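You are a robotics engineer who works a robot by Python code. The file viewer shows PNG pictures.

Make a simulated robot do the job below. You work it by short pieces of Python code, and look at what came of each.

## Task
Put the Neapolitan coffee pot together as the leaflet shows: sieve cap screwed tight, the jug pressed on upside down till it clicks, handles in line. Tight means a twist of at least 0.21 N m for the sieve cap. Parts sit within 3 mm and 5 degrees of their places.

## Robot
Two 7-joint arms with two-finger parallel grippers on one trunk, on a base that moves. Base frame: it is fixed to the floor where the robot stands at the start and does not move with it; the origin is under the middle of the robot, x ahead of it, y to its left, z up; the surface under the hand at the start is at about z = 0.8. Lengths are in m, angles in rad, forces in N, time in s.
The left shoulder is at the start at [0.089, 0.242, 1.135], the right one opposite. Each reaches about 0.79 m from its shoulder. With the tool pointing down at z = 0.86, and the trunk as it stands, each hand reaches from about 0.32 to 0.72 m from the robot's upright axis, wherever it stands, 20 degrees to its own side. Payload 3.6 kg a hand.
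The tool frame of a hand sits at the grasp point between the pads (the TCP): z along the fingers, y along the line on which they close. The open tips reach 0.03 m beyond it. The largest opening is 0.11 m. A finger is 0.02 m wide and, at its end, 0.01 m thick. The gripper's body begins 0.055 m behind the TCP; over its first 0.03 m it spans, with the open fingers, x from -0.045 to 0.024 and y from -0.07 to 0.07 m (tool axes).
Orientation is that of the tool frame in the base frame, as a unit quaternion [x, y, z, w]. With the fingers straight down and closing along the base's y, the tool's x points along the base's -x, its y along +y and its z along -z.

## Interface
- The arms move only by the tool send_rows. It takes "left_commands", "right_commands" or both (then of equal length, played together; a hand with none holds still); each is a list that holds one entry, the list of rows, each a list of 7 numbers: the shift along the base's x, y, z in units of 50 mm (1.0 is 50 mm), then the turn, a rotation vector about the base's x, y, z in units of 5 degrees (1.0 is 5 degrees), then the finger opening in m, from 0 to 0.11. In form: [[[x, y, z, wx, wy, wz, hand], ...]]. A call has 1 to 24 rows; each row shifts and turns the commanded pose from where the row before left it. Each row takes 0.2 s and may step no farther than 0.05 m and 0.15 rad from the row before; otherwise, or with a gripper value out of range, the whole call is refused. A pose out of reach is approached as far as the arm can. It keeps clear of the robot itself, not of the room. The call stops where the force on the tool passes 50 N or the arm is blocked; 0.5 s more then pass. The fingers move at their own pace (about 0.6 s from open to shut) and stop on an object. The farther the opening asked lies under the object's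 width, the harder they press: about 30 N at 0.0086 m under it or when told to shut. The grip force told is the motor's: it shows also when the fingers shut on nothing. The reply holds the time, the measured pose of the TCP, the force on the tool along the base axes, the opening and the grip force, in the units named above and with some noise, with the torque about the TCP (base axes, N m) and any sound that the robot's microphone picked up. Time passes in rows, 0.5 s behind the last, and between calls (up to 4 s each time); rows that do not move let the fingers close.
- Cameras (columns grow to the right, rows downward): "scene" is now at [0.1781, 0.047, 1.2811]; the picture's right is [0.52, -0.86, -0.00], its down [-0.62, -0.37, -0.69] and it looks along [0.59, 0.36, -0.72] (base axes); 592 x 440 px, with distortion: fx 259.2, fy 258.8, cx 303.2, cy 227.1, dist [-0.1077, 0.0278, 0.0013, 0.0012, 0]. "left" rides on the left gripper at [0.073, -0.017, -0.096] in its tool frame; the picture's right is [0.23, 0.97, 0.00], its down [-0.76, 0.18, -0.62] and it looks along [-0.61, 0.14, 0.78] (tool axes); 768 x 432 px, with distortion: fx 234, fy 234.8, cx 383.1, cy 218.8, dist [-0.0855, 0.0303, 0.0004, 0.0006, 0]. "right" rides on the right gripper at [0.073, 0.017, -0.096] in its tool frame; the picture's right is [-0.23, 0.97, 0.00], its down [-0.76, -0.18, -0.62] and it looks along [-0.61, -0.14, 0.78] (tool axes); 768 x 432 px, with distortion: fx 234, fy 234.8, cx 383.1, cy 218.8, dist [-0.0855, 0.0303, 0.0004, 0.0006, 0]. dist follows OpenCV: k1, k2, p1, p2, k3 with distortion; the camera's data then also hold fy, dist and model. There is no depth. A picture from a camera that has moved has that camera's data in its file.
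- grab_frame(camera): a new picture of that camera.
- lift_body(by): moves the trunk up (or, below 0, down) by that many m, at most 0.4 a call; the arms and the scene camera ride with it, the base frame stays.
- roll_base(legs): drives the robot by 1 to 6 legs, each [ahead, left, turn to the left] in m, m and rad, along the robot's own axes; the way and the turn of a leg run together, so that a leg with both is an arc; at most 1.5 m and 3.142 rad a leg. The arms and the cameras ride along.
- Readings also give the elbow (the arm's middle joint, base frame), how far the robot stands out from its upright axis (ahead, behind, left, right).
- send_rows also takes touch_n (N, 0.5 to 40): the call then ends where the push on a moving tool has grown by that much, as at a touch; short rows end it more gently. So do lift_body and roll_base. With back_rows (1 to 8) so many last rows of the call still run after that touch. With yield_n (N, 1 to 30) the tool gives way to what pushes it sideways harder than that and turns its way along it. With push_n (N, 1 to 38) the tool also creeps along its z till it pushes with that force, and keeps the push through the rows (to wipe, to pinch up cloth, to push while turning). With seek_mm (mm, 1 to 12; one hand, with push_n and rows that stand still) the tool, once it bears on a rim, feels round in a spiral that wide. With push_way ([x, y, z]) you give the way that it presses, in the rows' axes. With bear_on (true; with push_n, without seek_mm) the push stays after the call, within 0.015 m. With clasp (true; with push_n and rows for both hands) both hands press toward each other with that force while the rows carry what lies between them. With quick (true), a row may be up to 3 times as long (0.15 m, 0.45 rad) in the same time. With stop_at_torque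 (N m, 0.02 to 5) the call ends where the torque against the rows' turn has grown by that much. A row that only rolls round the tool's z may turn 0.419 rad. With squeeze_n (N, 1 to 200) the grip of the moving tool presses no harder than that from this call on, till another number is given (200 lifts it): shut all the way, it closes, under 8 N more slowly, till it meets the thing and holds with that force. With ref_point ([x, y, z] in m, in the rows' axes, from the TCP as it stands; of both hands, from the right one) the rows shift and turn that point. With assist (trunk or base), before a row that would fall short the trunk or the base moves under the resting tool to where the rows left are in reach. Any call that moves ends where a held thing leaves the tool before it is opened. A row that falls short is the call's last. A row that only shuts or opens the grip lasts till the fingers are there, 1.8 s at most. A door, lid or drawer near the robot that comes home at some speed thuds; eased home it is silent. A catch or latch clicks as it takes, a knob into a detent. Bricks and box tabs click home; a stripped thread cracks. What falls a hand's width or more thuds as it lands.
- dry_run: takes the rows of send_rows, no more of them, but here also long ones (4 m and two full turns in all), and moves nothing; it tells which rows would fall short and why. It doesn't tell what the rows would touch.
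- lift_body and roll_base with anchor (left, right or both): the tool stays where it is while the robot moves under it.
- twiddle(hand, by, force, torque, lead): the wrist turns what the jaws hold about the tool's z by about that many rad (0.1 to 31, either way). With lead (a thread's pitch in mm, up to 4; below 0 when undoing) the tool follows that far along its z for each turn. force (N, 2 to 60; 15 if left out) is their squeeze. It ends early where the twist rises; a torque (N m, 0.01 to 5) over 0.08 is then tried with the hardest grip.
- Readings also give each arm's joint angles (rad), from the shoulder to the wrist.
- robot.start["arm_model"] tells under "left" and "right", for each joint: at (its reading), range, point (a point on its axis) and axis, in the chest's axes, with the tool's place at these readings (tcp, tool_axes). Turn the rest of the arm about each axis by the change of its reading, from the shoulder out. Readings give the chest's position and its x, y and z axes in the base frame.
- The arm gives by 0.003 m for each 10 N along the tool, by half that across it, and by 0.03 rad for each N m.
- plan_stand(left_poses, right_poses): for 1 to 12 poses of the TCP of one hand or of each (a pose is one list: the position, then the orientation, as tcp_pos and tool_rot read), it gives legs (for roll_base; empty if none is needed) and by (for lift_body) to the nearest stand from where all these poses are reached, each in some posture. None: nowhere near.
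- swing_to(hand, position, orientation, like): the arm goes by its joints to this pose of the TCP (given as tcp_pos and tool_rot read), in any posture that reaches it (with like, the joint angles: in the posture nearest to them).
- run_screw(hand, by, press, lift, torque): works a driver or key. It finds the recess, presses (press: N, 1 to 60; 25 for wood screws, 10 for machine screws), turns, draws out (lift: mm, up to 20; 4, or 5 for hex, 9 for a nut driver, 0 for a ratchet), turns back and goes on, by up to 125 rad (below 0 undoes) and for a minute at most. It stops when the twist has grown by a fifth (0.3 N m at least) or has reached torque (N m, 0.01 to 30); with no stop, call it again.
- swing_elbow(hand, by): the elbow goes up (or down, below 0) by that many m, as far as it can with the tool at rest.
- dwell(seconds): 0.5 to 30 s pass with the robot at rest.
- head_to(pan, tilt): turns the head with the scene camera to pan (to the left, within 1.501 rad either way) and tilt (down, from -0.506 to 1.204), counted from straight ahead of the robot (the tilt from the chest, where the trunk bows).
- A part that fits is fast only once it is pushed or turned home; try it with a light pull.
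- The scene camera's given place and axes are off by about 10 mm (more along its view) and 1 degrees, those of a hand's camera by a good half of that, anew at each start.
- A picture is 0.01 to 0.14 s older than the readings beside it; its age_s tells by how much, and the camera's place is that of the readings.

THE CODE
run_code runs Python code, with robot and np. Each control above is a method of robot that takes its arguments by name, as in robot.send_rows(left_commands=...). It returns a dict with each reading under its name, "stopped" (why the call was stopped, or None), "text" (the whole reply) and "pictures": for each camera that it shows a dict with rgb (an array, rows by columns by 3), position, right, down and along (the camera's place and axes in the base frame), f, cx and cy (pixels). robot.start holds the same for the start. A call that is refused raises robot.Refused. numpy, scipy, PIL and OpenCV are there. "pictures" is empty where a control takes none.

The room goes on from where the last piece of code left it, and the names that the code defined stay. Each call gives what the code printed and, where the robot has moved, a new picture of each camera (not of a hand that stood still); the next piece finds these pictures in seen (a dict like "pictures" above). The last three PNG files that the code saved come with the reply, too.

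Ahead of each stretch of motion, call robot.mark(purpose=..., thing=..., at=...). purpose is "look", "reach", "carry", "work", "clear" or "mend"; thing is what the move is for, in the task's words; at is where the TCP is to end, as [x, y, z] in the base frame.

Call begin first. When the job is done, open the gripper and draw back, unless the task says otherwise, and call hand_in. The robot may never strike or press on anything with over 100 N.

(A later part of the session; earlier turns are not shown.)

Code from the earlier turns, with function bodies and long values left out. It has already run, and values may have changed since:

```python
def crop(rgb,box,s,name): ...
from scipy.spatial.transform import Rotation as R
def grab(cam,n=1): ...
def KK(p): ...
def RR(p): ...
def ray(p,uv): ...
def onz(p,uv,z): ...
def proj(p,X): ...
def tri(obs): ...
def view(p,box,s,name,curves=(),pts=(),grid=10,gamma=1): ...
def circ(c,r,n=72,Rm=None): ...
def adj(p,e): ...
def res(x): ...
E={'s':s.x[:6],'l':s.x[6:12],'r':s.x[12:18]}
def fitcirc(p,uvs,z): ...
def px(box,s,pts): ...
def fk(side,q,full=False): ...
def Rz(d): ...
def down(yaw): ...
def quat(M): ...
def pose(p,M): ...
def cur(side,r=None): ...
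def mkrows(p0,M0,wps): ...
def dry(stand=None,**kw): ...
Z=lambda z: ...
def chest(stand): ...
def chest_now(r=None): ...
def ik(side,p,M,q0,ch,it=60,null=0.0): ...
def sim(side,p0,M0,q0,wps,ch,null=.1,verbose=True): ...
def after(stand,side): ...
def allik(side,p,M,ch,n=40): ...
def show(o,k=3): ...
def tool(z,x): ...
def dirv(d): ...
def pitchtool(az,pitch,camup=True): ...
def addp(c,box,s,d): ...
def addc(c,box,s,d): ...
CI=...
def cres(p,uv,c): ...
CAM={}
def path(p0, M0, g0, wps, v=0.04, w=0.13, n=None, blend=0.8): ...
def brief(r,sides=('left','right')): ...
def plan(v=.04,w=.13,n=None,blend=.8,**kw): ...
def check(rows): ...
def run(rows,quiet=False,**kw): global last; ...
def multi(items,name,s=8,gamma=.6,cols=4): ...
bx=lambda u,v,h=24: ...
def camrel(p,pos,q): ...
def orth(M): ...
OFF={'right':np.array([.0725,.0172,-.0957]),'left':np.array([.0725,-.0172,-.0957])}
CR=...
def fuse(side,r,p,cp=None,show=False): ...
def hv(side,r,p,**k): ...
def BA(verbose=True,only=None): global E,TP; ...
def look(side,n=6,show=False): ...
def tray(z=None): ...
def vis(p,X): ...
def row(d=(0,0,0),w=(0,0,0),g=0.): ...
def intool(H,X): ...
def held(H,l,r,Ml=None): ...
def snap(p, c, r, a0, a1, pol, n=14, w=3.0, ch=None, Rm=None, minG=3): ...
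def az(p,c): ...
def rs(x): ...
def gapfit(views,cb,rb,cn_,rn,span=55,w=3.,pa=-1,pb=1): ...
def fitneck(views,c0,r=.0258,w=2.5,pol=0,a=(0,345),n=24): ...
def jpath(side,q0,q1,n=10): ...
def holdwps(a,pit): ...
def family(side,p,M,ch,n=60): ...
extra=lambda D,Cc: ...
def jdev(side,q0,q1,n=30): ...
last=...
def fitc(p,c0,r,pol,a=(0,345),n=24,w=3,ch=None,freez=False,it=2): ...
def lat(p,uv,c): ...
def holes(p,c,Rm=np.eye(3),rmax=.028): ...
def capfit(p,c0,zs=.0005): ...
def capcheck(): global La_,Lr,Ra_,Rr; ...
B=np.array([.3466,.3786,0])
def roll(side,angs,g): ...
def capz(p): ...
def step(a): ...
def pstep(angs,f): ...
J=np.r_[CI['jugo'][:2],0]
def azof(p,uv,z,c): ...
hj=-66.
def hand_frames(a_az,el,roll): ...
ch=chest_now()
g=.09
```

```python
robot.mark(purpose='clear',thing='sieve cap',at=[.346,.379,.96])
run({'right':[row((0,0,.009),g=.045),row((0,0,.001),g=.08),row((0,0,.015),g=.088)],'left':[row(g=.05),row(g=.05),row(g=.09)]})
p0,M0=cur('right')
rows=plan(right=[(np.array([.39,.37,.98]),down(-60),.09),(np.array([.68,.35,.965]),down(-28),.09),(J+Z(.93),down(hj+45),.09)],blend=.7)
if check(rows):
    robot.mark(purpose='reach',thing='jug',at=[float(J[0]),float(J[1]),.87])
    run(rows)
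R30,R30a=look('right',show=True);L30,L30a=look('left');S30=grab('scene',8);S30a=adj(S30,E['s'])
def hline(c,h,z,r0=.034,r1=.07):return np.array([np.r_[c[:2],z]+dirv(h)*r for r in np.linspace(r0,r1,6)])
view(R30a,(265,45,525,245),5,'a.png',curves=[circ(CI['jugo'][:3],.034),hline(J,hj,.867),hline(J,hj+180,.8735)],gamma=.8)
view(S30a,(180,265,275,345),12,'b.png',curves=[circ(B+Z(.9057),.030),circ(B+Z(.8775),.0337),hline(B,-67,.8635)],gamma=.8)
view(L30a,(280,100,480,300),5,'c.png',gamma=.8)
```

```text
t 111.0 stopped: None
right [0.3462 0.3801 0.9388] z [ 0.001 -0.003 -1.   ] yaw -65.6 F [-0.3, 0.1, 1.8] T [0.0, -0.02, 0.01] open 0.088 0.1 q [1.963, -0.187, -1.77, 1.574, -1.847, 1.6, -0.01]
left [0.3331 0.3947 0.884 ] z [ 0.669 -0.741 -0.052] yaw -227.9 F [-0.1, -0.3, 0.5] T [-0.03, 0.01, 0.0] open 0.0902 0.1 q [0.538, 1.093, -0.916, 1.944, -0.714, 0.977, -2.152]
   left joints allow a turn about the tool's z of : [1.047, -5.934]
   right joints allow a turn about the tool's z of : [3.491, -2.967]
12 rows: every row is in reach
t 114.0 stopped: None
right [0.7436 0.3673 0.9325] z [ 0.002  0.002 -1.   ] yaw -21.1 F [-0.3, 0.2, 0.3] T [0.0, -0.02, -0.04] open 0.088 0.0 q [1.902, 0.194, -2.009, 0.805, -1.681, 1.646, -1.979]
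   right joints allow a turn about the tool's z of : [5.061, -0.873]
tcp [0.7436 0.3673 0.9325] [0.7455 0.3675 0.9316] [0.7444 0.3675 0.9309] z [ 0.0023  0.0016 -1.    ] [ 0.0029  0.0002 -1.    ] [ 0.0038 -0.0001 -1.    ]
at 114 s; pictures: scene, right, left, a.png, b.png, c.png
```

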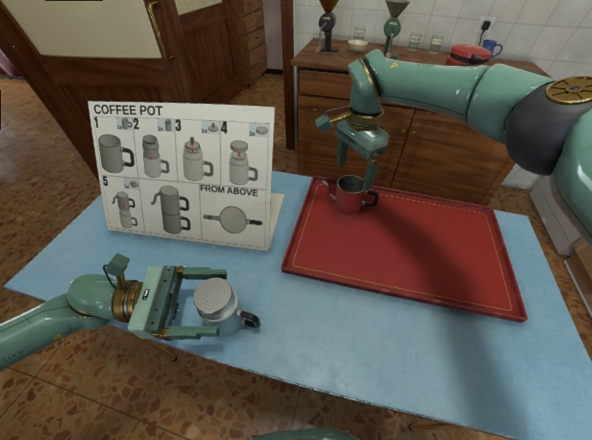

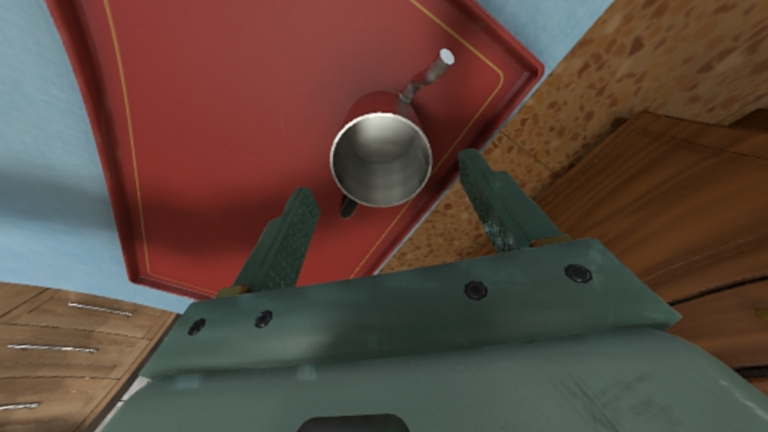

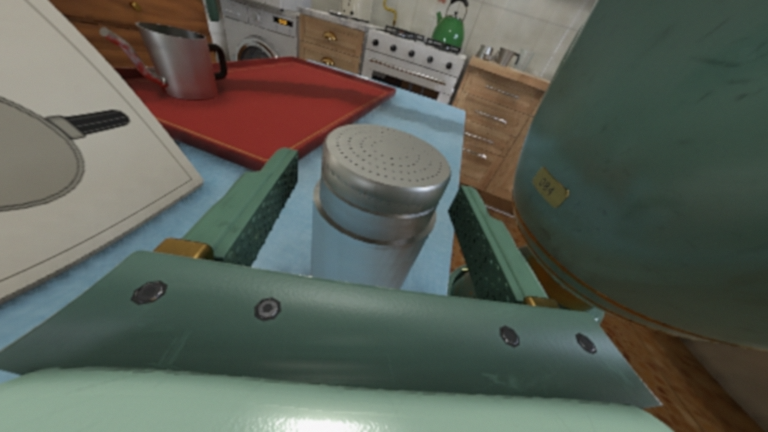

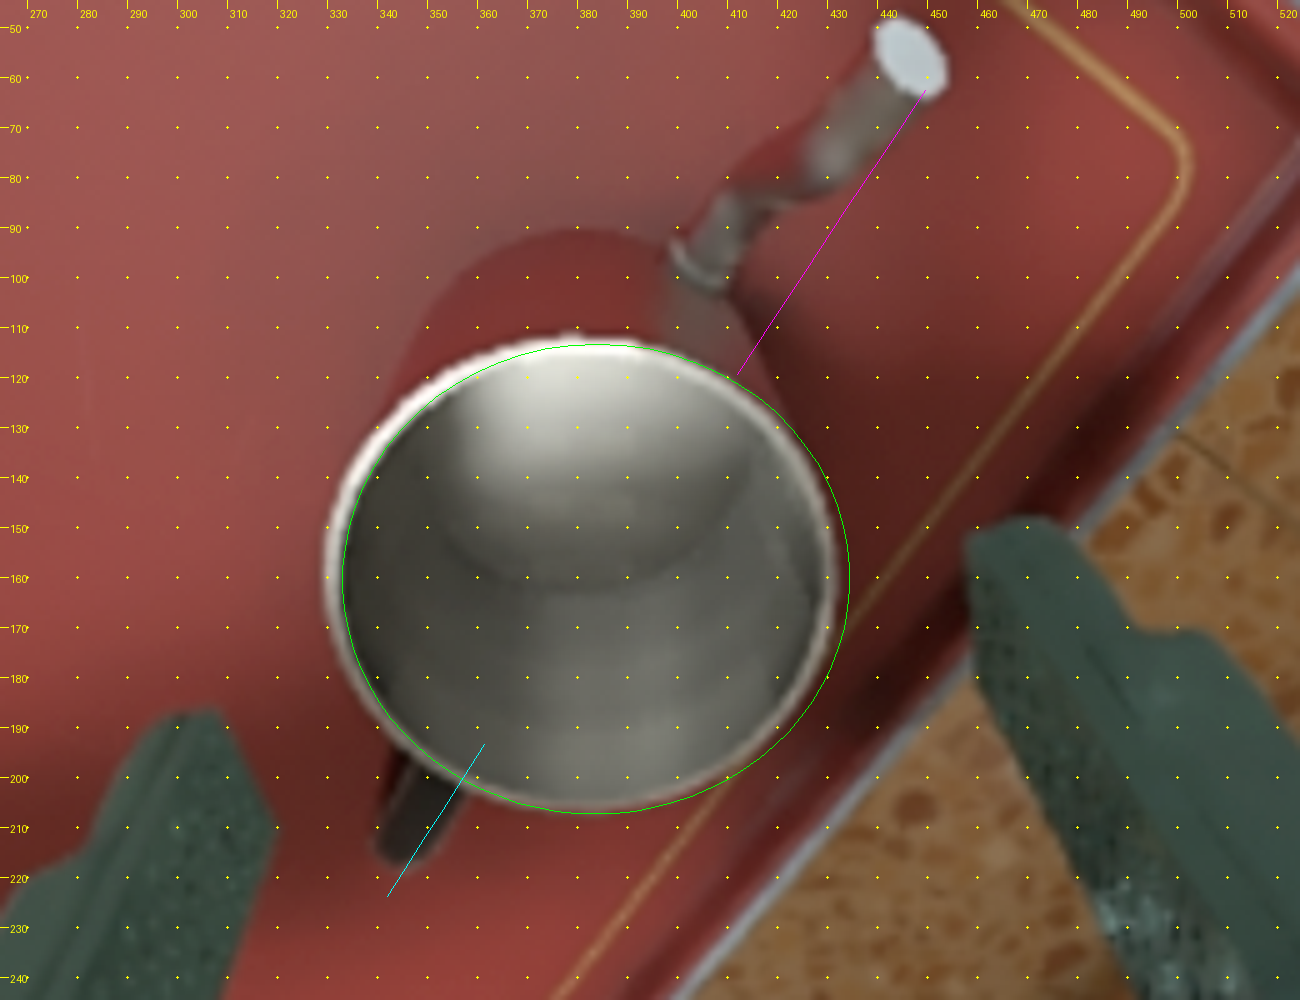

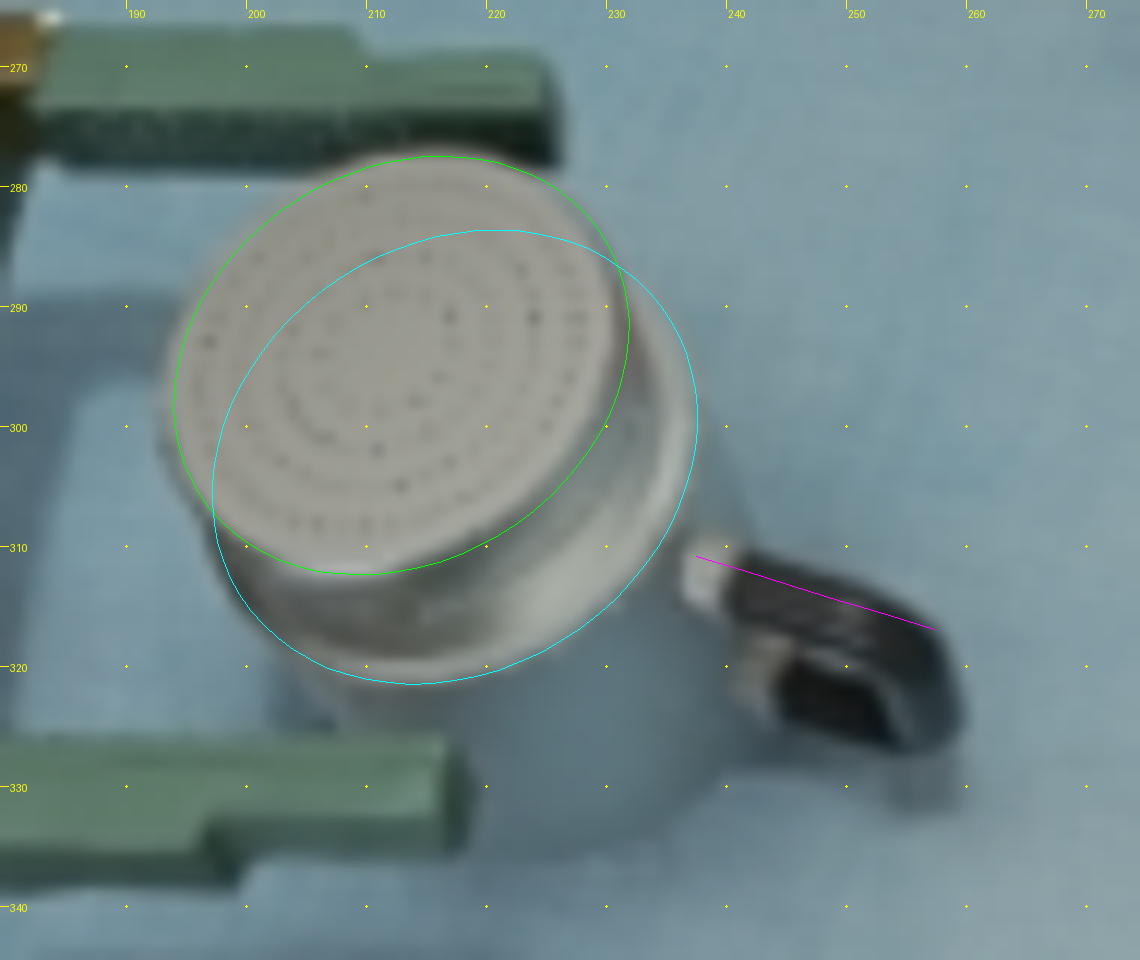

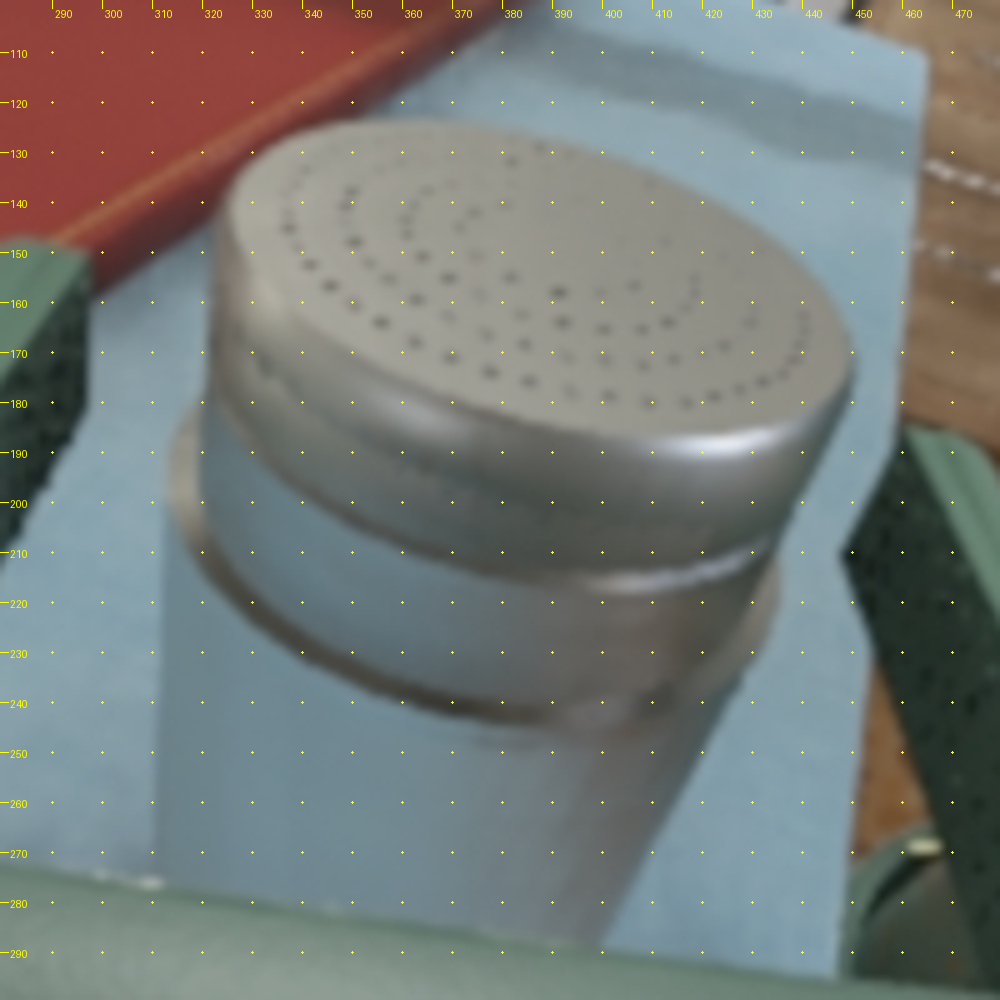

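```python
c,u=fitc(R30a,CI['jugo'][:3],.0342,-1,ch=[0,.5,.5],w=5,it=3);print(c,intool(R30,c))
sp=onz(R30a,px((265,45),5,[(911,59)]),.8735)[0];hd=onz(R30a,px((265,45),5,[(403,845)]),.865)[0]
print(sp,hd,np.degrees(np.arctan2(*(hd-sp)[1::-1])),azof(R30a,px((265,45),5,[(911,59)]),.8735,c))
d=np.r_[c[:2],.871]-R30['tcp']
run({'right':[row(d*[.5,.5,.2],g=.088),row(d*[.5,.5,.3],g=.088),row(d*[0,0,.3],g=.088),row(d*[0,0,.2],g=.084)]})
R31,R31a=look('right',show=True)
c,u=fitc(R31a,c,.0342,-1,a=(95,225,275,405),n=12,ch=[0,.5,.5],w=5,it=3);lj=intool(R31,c);print(c,lj)
view(R31a,(265,60,545,290),5,'a.png',curves=[circ(c,.034)],pts=u,gamma=.8)
```

```text
[0.7431 0.3665 0.8789] [ 0.0011 -0.0014  0.0528]
[0.7127 0.4319 0.8735] [0.7672 0.3123 0.865 ] -65.49022773313038 [[114.9  72.1]]
t 115.4 stopped: None
right [0.7417 0.3667 0.8694] z [ 0.006 -0.001 -1.   ] yaw -21.1 F [0.3, 0.0, -0.3] T [0.0, 0.01, -0.01] open 0.0838 0.1 q [1.787, 0.178, -2.004, 0.777, -1.695, 1.532, -1.93]
   right joints allow a turn about the tool's z of : [4.887, -1.047]
tcp [0.7417 0.3667 0.8694] [0.7427 0.3673 0.87  ] [0.7409 0.368  0.8696] z [ 0.0059 -0.0011 -1.    ] [ 0.0028  0.001  -1.    ] [ 0.0065  0.0014 -1.    ]
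[0.7443 0.3661 0.8789] [-0.0029 -0.0003 -0.0092]
at 115 s; pictures: scene, right, a.png
```

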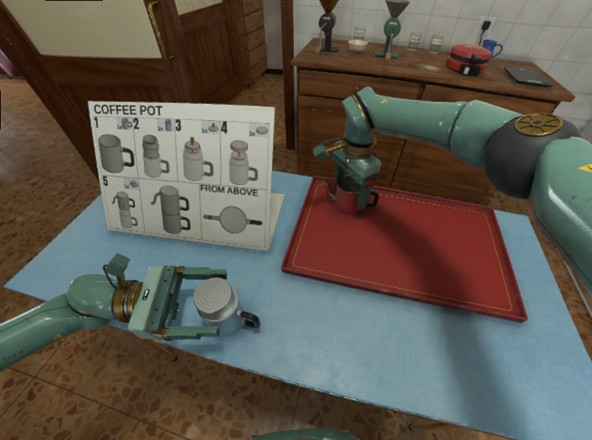

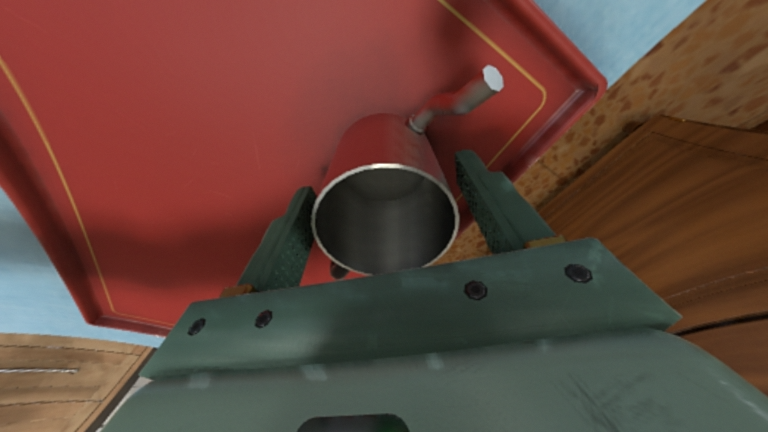

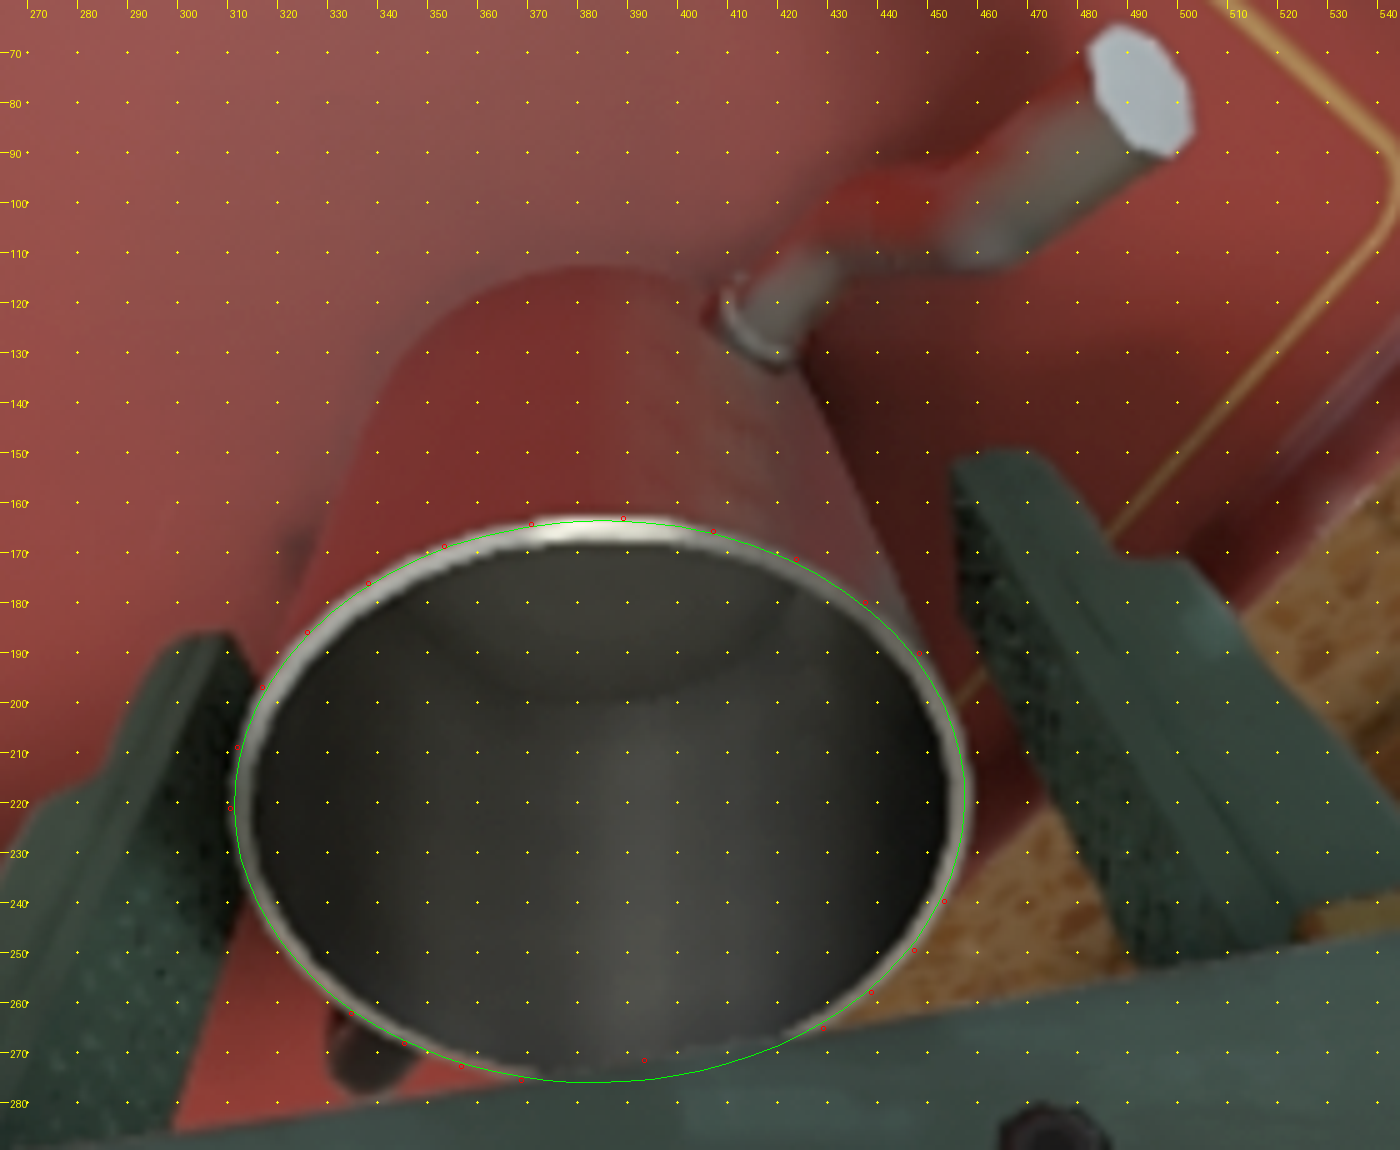

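```python
run({'right':[row((.0015,-.0008,0),g=.076),row(g=.05),row(g=.05)]})
R32,R32a=look('right')
c,u=fitc(R32a,c,.0342,-1,a=(95,225,275,315,365,405),n=10,ch=[0,.5,.5],w=5,it=3);lj=intool(R32,c);print(c,lj)
H=np.array([.48,.30,1.04]);a,MR,ML=hand_frames(-50,0,0)
pR,M0=cur('right');pL,M0L=cur('left')
def slerp(A,Bm,s):return R.from_rotvec(R.from_matrix(Bm@A.T).as_rotvec()*s).as_matrix()@A
rows=plan(right=[(pR+Z(.045),M0,.05),(np.array([.65,.30,1.0]),slerp(M0,MR,.5),.05),(H+a*.0274,MR,.05)],
          left=[(pL+Z(.075),M0L,.09),(H-a*.092,ML,.092)],blend=.8)
if .064<last['right_opening']<.072 and check(rows):
    robot.mark(purpose='carry',thing='jug, turned over and handed to the left hand',at=[float(x) for x in H+a*.0274])
    run(rows);print(last['left_elbow'],last['right_elbow'])
R33,R33a=look('right',show=True);L33,L33a=look('left',show=True);S33a=adj(grab('scene',6),E['s'])
cv=[held(R33,lj,.034),held(R33,lj+Z(.0733),.034)]
view(L33a,(230,60,540,280),4,'a.png',curves=cv,gamma=.8,grid=20)
view(R33a,(265,40,565,290),4,'b.png',curves=cv,gamma=.8,grid=20)
```

```text
t 116.3 stopped: None
right [0.7444 0.3664 0.8703] z [ 0.006 -0.001 -1.   ] yaw -21.1 F [-0.1, 0.3, 0.0] T [-0.04, 0.02, -0.04] open 0.0676 30.1 q [1.787, 0.183, -2.005, 0.775, -1.695, 1.534, -1.936]
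   left_mean force : [-0.08, -0.36, -0.02]
   right_mean force : [0.26, 0.11, -0.04]
   right joints allow a turn about the tool's z of : [4.887, -1.047]
[0.7455 0.3651 0.8789] [-0.0013 -0.0004 -0.009 ]
18 rows: every row is in reach
t 120.4 stopped: None
right [0.4975 0.2783 1.0395] z [-0.639  0.769 -0.001] yaw -50.4 F [-0.2, 0.0, -0.7] T [-0.04, -0.01, 0.01] open 0.0676 29.7 q [1.199, 0.995, -1.253, 2.176, -0.531, 0.457, -0.824]
left [0.4208 0.3705 1.0405] z [ 0.644 -0.765 -0.005] yaw -230.2 F [-0.4, -0.1, -0.6] T [0.01, 0.04, 0.0] open 0.0902 0.0 q [0.897, 0.894, -0.829, 2.075, -0.946, 0.836, -2.204]
   left joints allow a turn about the tool's z of : [0.873, -6.283]
   right joints allow a turn about the tool's z of : [5.236, -2.618]
[0.0146, 0.5422, 0.9886] [0.6754, -0.1522, 1.0424]
tcp [0.4975 0.2783 1.0395] [0.4981 0.2782 1.0406] [0.4972 0.2785 1.0394] z [-0.6391  0.7691 -0.0014] [-0.6395  0.7688  0.0006] [-0.6402  0.7682  0.0005]
tcp [0.4208 0.3705 1.0405] [0.4215 0.3713 1.0411] [0.4213 0.3723 1.0393] z [ 0.6439 -0.7651 -0.0051] [ 0.6425 -0.7663 -0.0046] [ 0.6446 -0.7645 -0.0059]
at 120 s; pictures: scene, right, left, a.png, b.png
```

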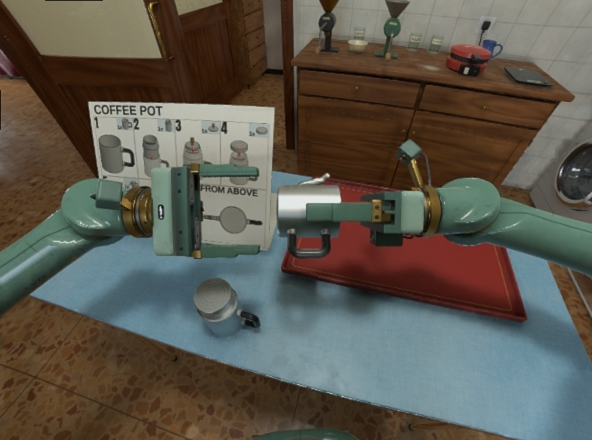

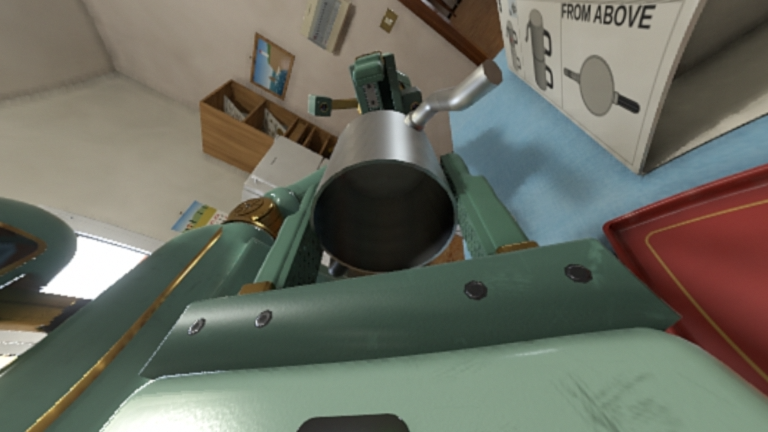

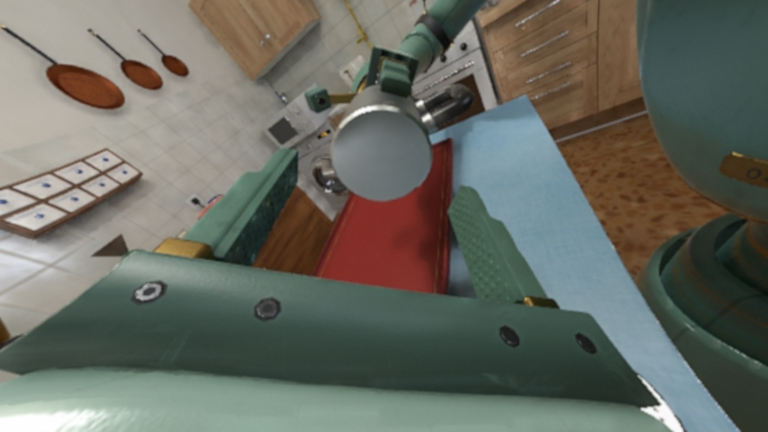

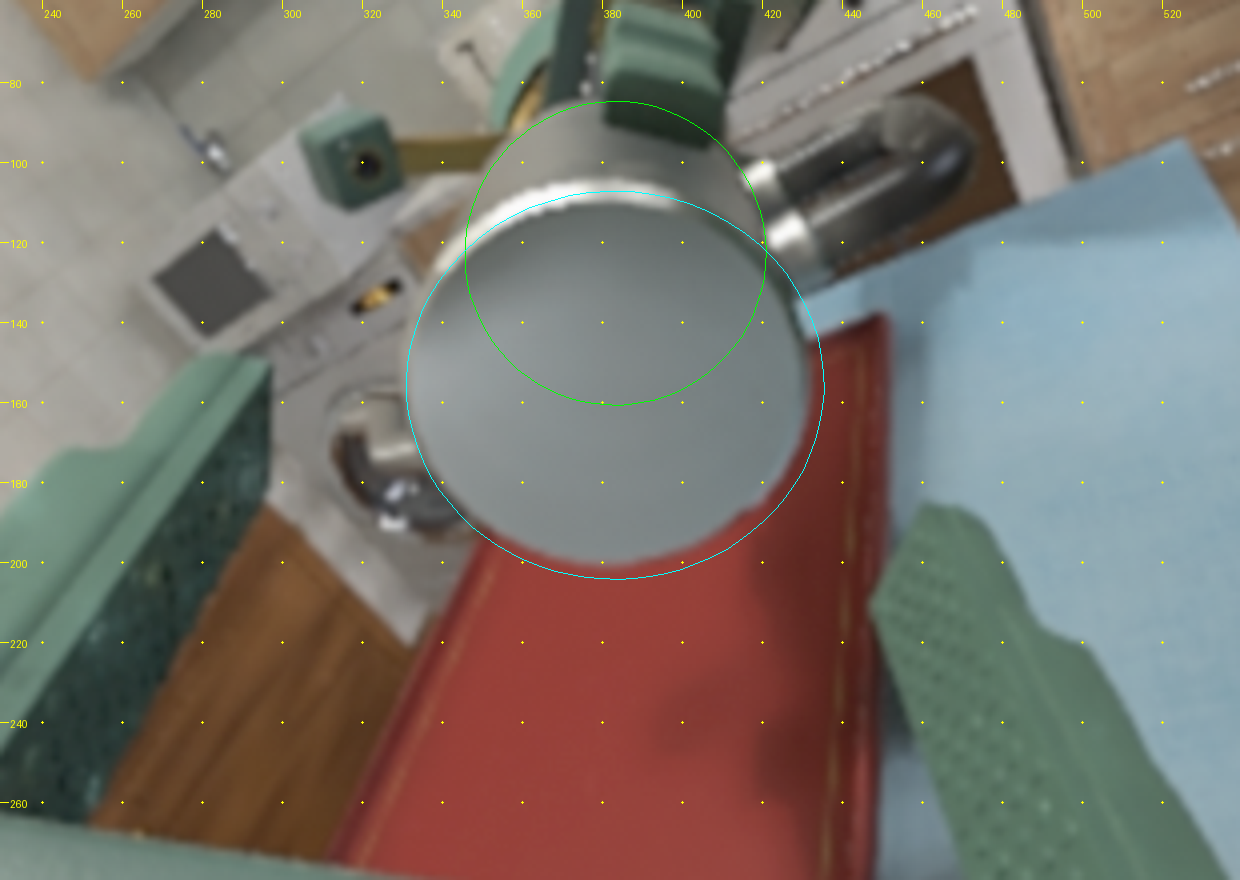

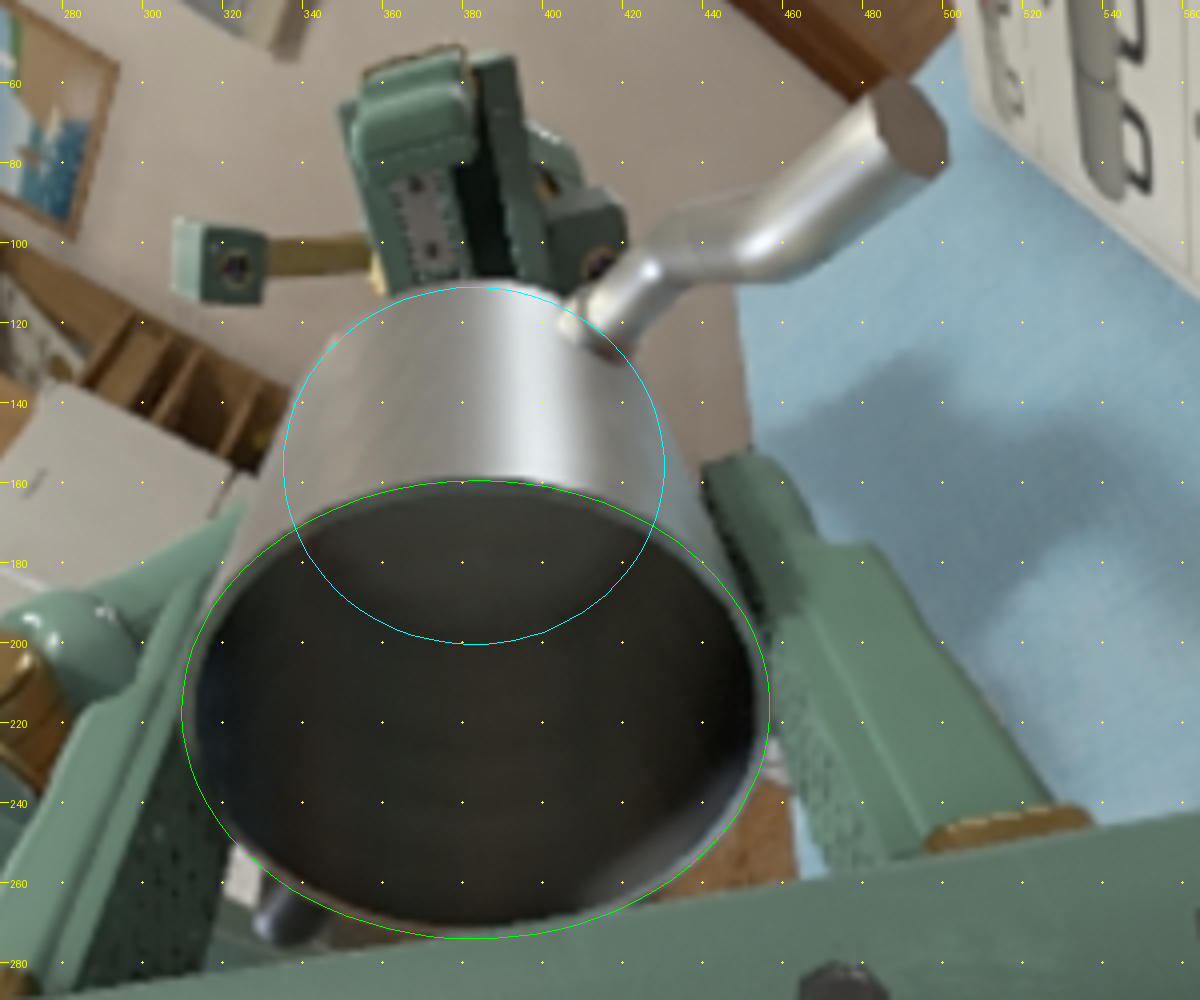

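```python
cbm=R33['tcp']+R33['M']@(lj+Z(.0733));lb_=intool(L33,cbm);print('bottom in left tool (arm)',lb_,'axis',L33['M'].T@R33['M'][:,2])
def toolcam(Hh,side):
    q=dict(Hh);q['position']=OFF[side];q['right'],q['down'],q['along']=CR[side].T;return adj(q,E[side[0]])
uu=px((230,60),4,[(402,360),(435,262),(510,200),(600,180),(690,198),(808,390),(780,475),(700,540),(605,566),(510,545),(440,480)])
print(fitcirc(toolcam(L33,'left'),uu,lb_[2]+.001))
cl=fitcirc(toolcam(L33,'left'),uu,lb_[2]+.001)[0]
d=L33['M']@np.array([cl[0],cl[1],lb_[2]+.015]);print(d)
robot.mark(purpose='reach',thing='jug, by its bottom half',at=[float(x) for x in L33['tcp']+d])
rows={'left':[row(d*s,g=gg) for s,gg in((.15,.09),(.25,.09),(.25,.09),(.22,.086),(.13,.082))]}
if check(rows):run(rows)
brief(last,['right'])
R34,R34a=look('right');L34,L34a=look('left',show=True);S34a=adj(grab('scene',6),E['s'])
print(intool(L34,R34['tcp']+R34['M']@(lj+Z(.0733))),L34['M'].T@R34['M'][:,2])
cv=[held(L34,Z(-.015),.034),held(L34,Z(.0583),.034)]
view(L34a,(260,70,540,300),5,'a.png',curves=cv,gamma=.8,grid=20)
view(S34a,(220,150,400,280),7,'b.png',gamma=.8,grid=20)
```

```text
bottom in left tool (arm) [0.001  0.0022 0.056 ] axis [-0.0075 -0.0001 -1.    ]
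(array([0.0025, 0.0002, 0.057 ]), np.float64(0.03323678880421948), np.float64(0.00034255147272837334))
[ 0.0443 -0.0556  0.0013]
5 rows: every row is in reach
t 121.8 stopped: None
left [0.4655 0.3158 1.0399] z [ 0.642 -0.767 -0.004] yaw -230.3 F [0.3, 0.4, 0.8] T [0.02, -0.01, 0.0] open 0.082 0.0 q [1.009, 0.728, -0.988, 2.08, -1.103, 0.649, -1.99]
   left joints allow a turn about the tool's z of : [1.047, -6.283]
t 121.8 stopped: None
right [0.4975 0.2783 1.0394] z [-0.641  0.768 -0.001] yaw -50.2 F [0.6, 0.3, -2.2] T [-0.02, -0.01, -0.01] open 0.0676 30.6 q [1.201, 0.995, -1.253, 2.175, -0.532, 0.459, -0.824]
   left joints allow a turn about the tool's z of : [1.047, -6.283]
tcp [0.4655 0.3158 1.0399] [0.466  0.3152 1.0419] [0.4657 0.3167 1.0399] z [ 0.642  -0.7667 -0.0039] [ 0.6413 -0.7673 -0.0029] [ 0.6436 -0.7653 -0.0037]
[-0.0005  0.0015 -0.015 ] [-0.0043  0.0012 -1.    ]
at 122 s; pictures: scene, left, a.png, b.png
```

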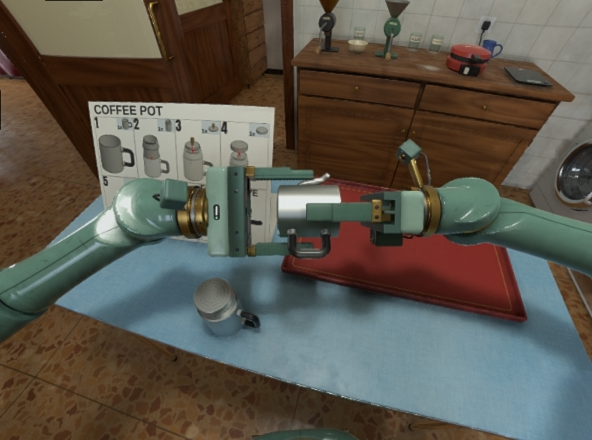

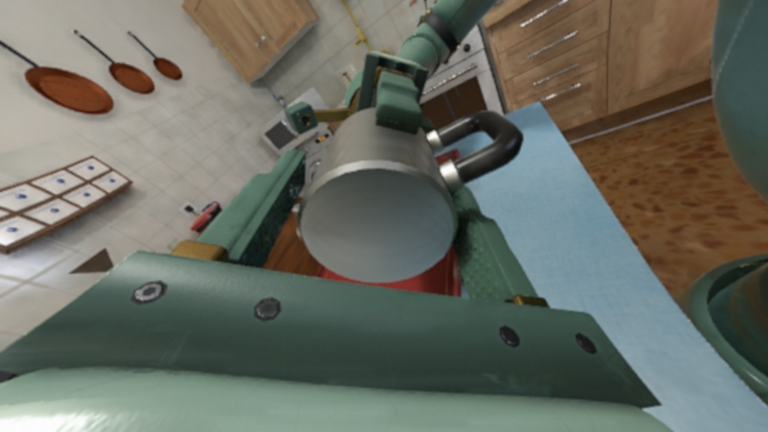

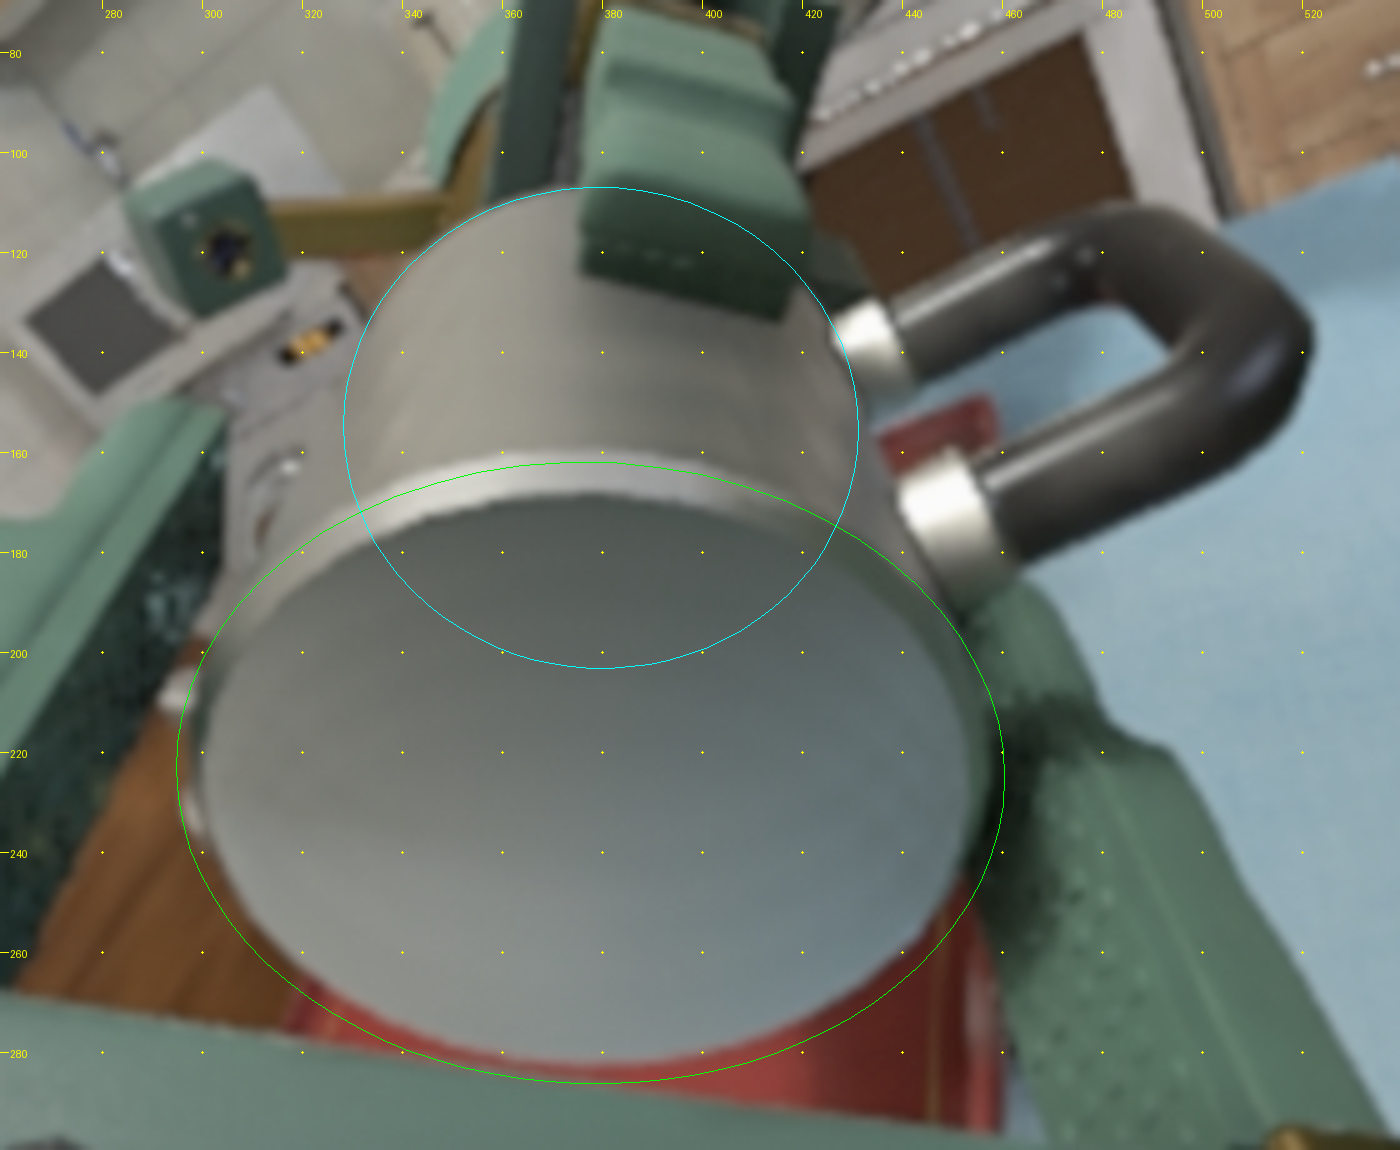

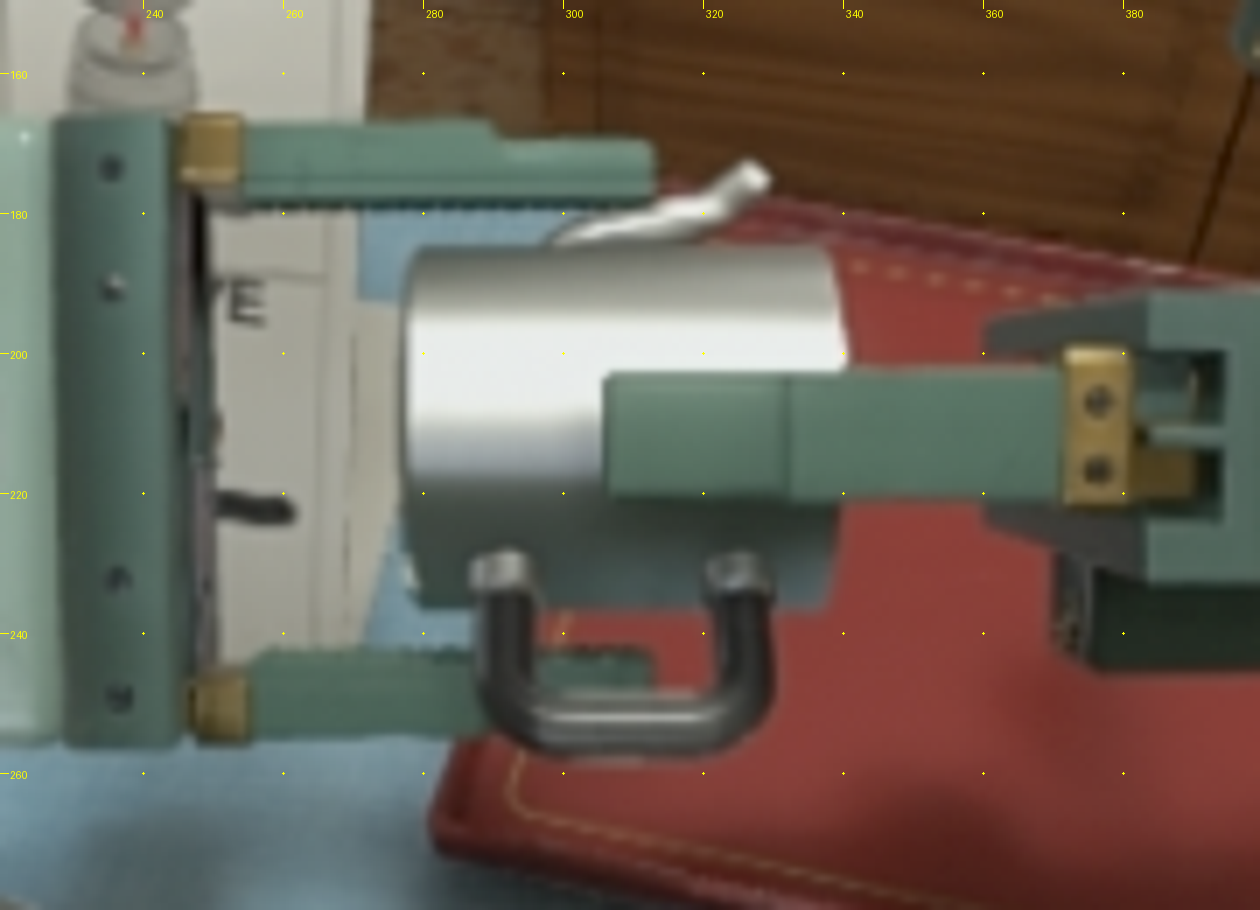

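```python
run({'left':[row(g=.05),row(g=.05)]});brief(last,['right'])
assert .065<last['left_opening']<.071 and last['left_gripper_force']>25
robot.mark(purpose='clear',thing='jug, now in the left hand',at=[.56,.20,1.04])
run({'right':[row(g=.09),row(a*.015,g=.092),row(a*.035,g=.092),row(a*.035,g=.092),row(a*.015,g=.092)]});brief(last,['left'])
L35,L35a=look('left');R35,R35a=look('right');S35a=adj(grab('scene',8),E['s'])
cc,u=fitc(S35a,B+Z(.9057),.0298,-1,ch=[1,0,-1],w=3);print('cap from scene',cc)
view(S35a,(180,265,275,345),12,'b.png',curves=[circ(cc,.030),hline(cc,-68,.8615),hline(cc,-68,.8205)],gamma=.7)
u0=proj(R35a,B+Z(.86))[0].astype(int);print(u0)
view(R35a,(u0[0]-70,u0[1]-60,u0[0]+70,u0[1]+60),8,'a.png',curves=[circ(cc,.030),hline(cc,-68,.8615),hline(cc,-68,.8205)],gamma=.8)
view(L35a,(260,70,540,300),4,'c.png',curves=[held(L35,Z(-.0145),.032),held(L35,Z(.0585),.034)],gamma=.8,grid=20)
```

```text
t 122.5 stopped: None
left [0.4653 0.3161 1.0397] z [ 0.643 -0.766 -0.004] yaw -230.2 F [1.2, 0.8, -0.8] T [0.01, -0.04, 0.05] open 0.0678 29.5 q [1.007, 0.73, -0.988, 2.082, -1.103, 0.648, -1.988]
   left_mean force : [0.86, 0.62, 0.33]
   right_mean force : [-1.02, -0.49, -1.69]
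   left joints allow a turn about the tool's z of : [1.047, -6.283]
t 122.5 stopped: None
right [0.4972 0.2781 1.0393] z [-0.644  0.765 -0.001] yaw -50.0 F [-1.1, -1.4, -1.8] T [-0.02, -0.02, 0.09] open 0.0676 30.0 q [1.201, 0.995, -1.253, 2.175, -0.532, 0.461, -0.824]
   left_mean force : [0.86, 0.62, 0.33]
   right_mean force : [-1.02, -0.49, -1.69]
   left joints allow a turn about the tool's z of : [1.047, -6.283]
t 124.8 stopped: None
right [0.5616 0.1995 1.0395] z [-0.639  0.769  0.008] yaw -49.9 F [-0.8, -0.2, 0.1] T [-0.01, 0.0, -0.01] open 0.0925 0.1 q [1.049, 1.274, -1.101, 2.135, -0.387, 0.813, -1.133]
   right joints allow a turn about the tool's z of : [4.712, -2.443]
t 124.8 stopped: None
left [0.465  0.3158 1.0396] z [ 0.642 -0.767 -0.004] yaw -230.3 F [-0.1, 0.1, 0.8] T [0.0, -0.01, -0.02] open 0.0678 29.3 q [1.007, 0.73, -0.988, 2.082, -1.103, 0.649, -1.988]
   right joints allow a turn about the tool's z of : [4.712, -2.443]
cap from scene [0.3458 0.3804 0.9057]
[454 182]
at 125 s; pictures: scene, right, left, b.png, a.png, c.png
```

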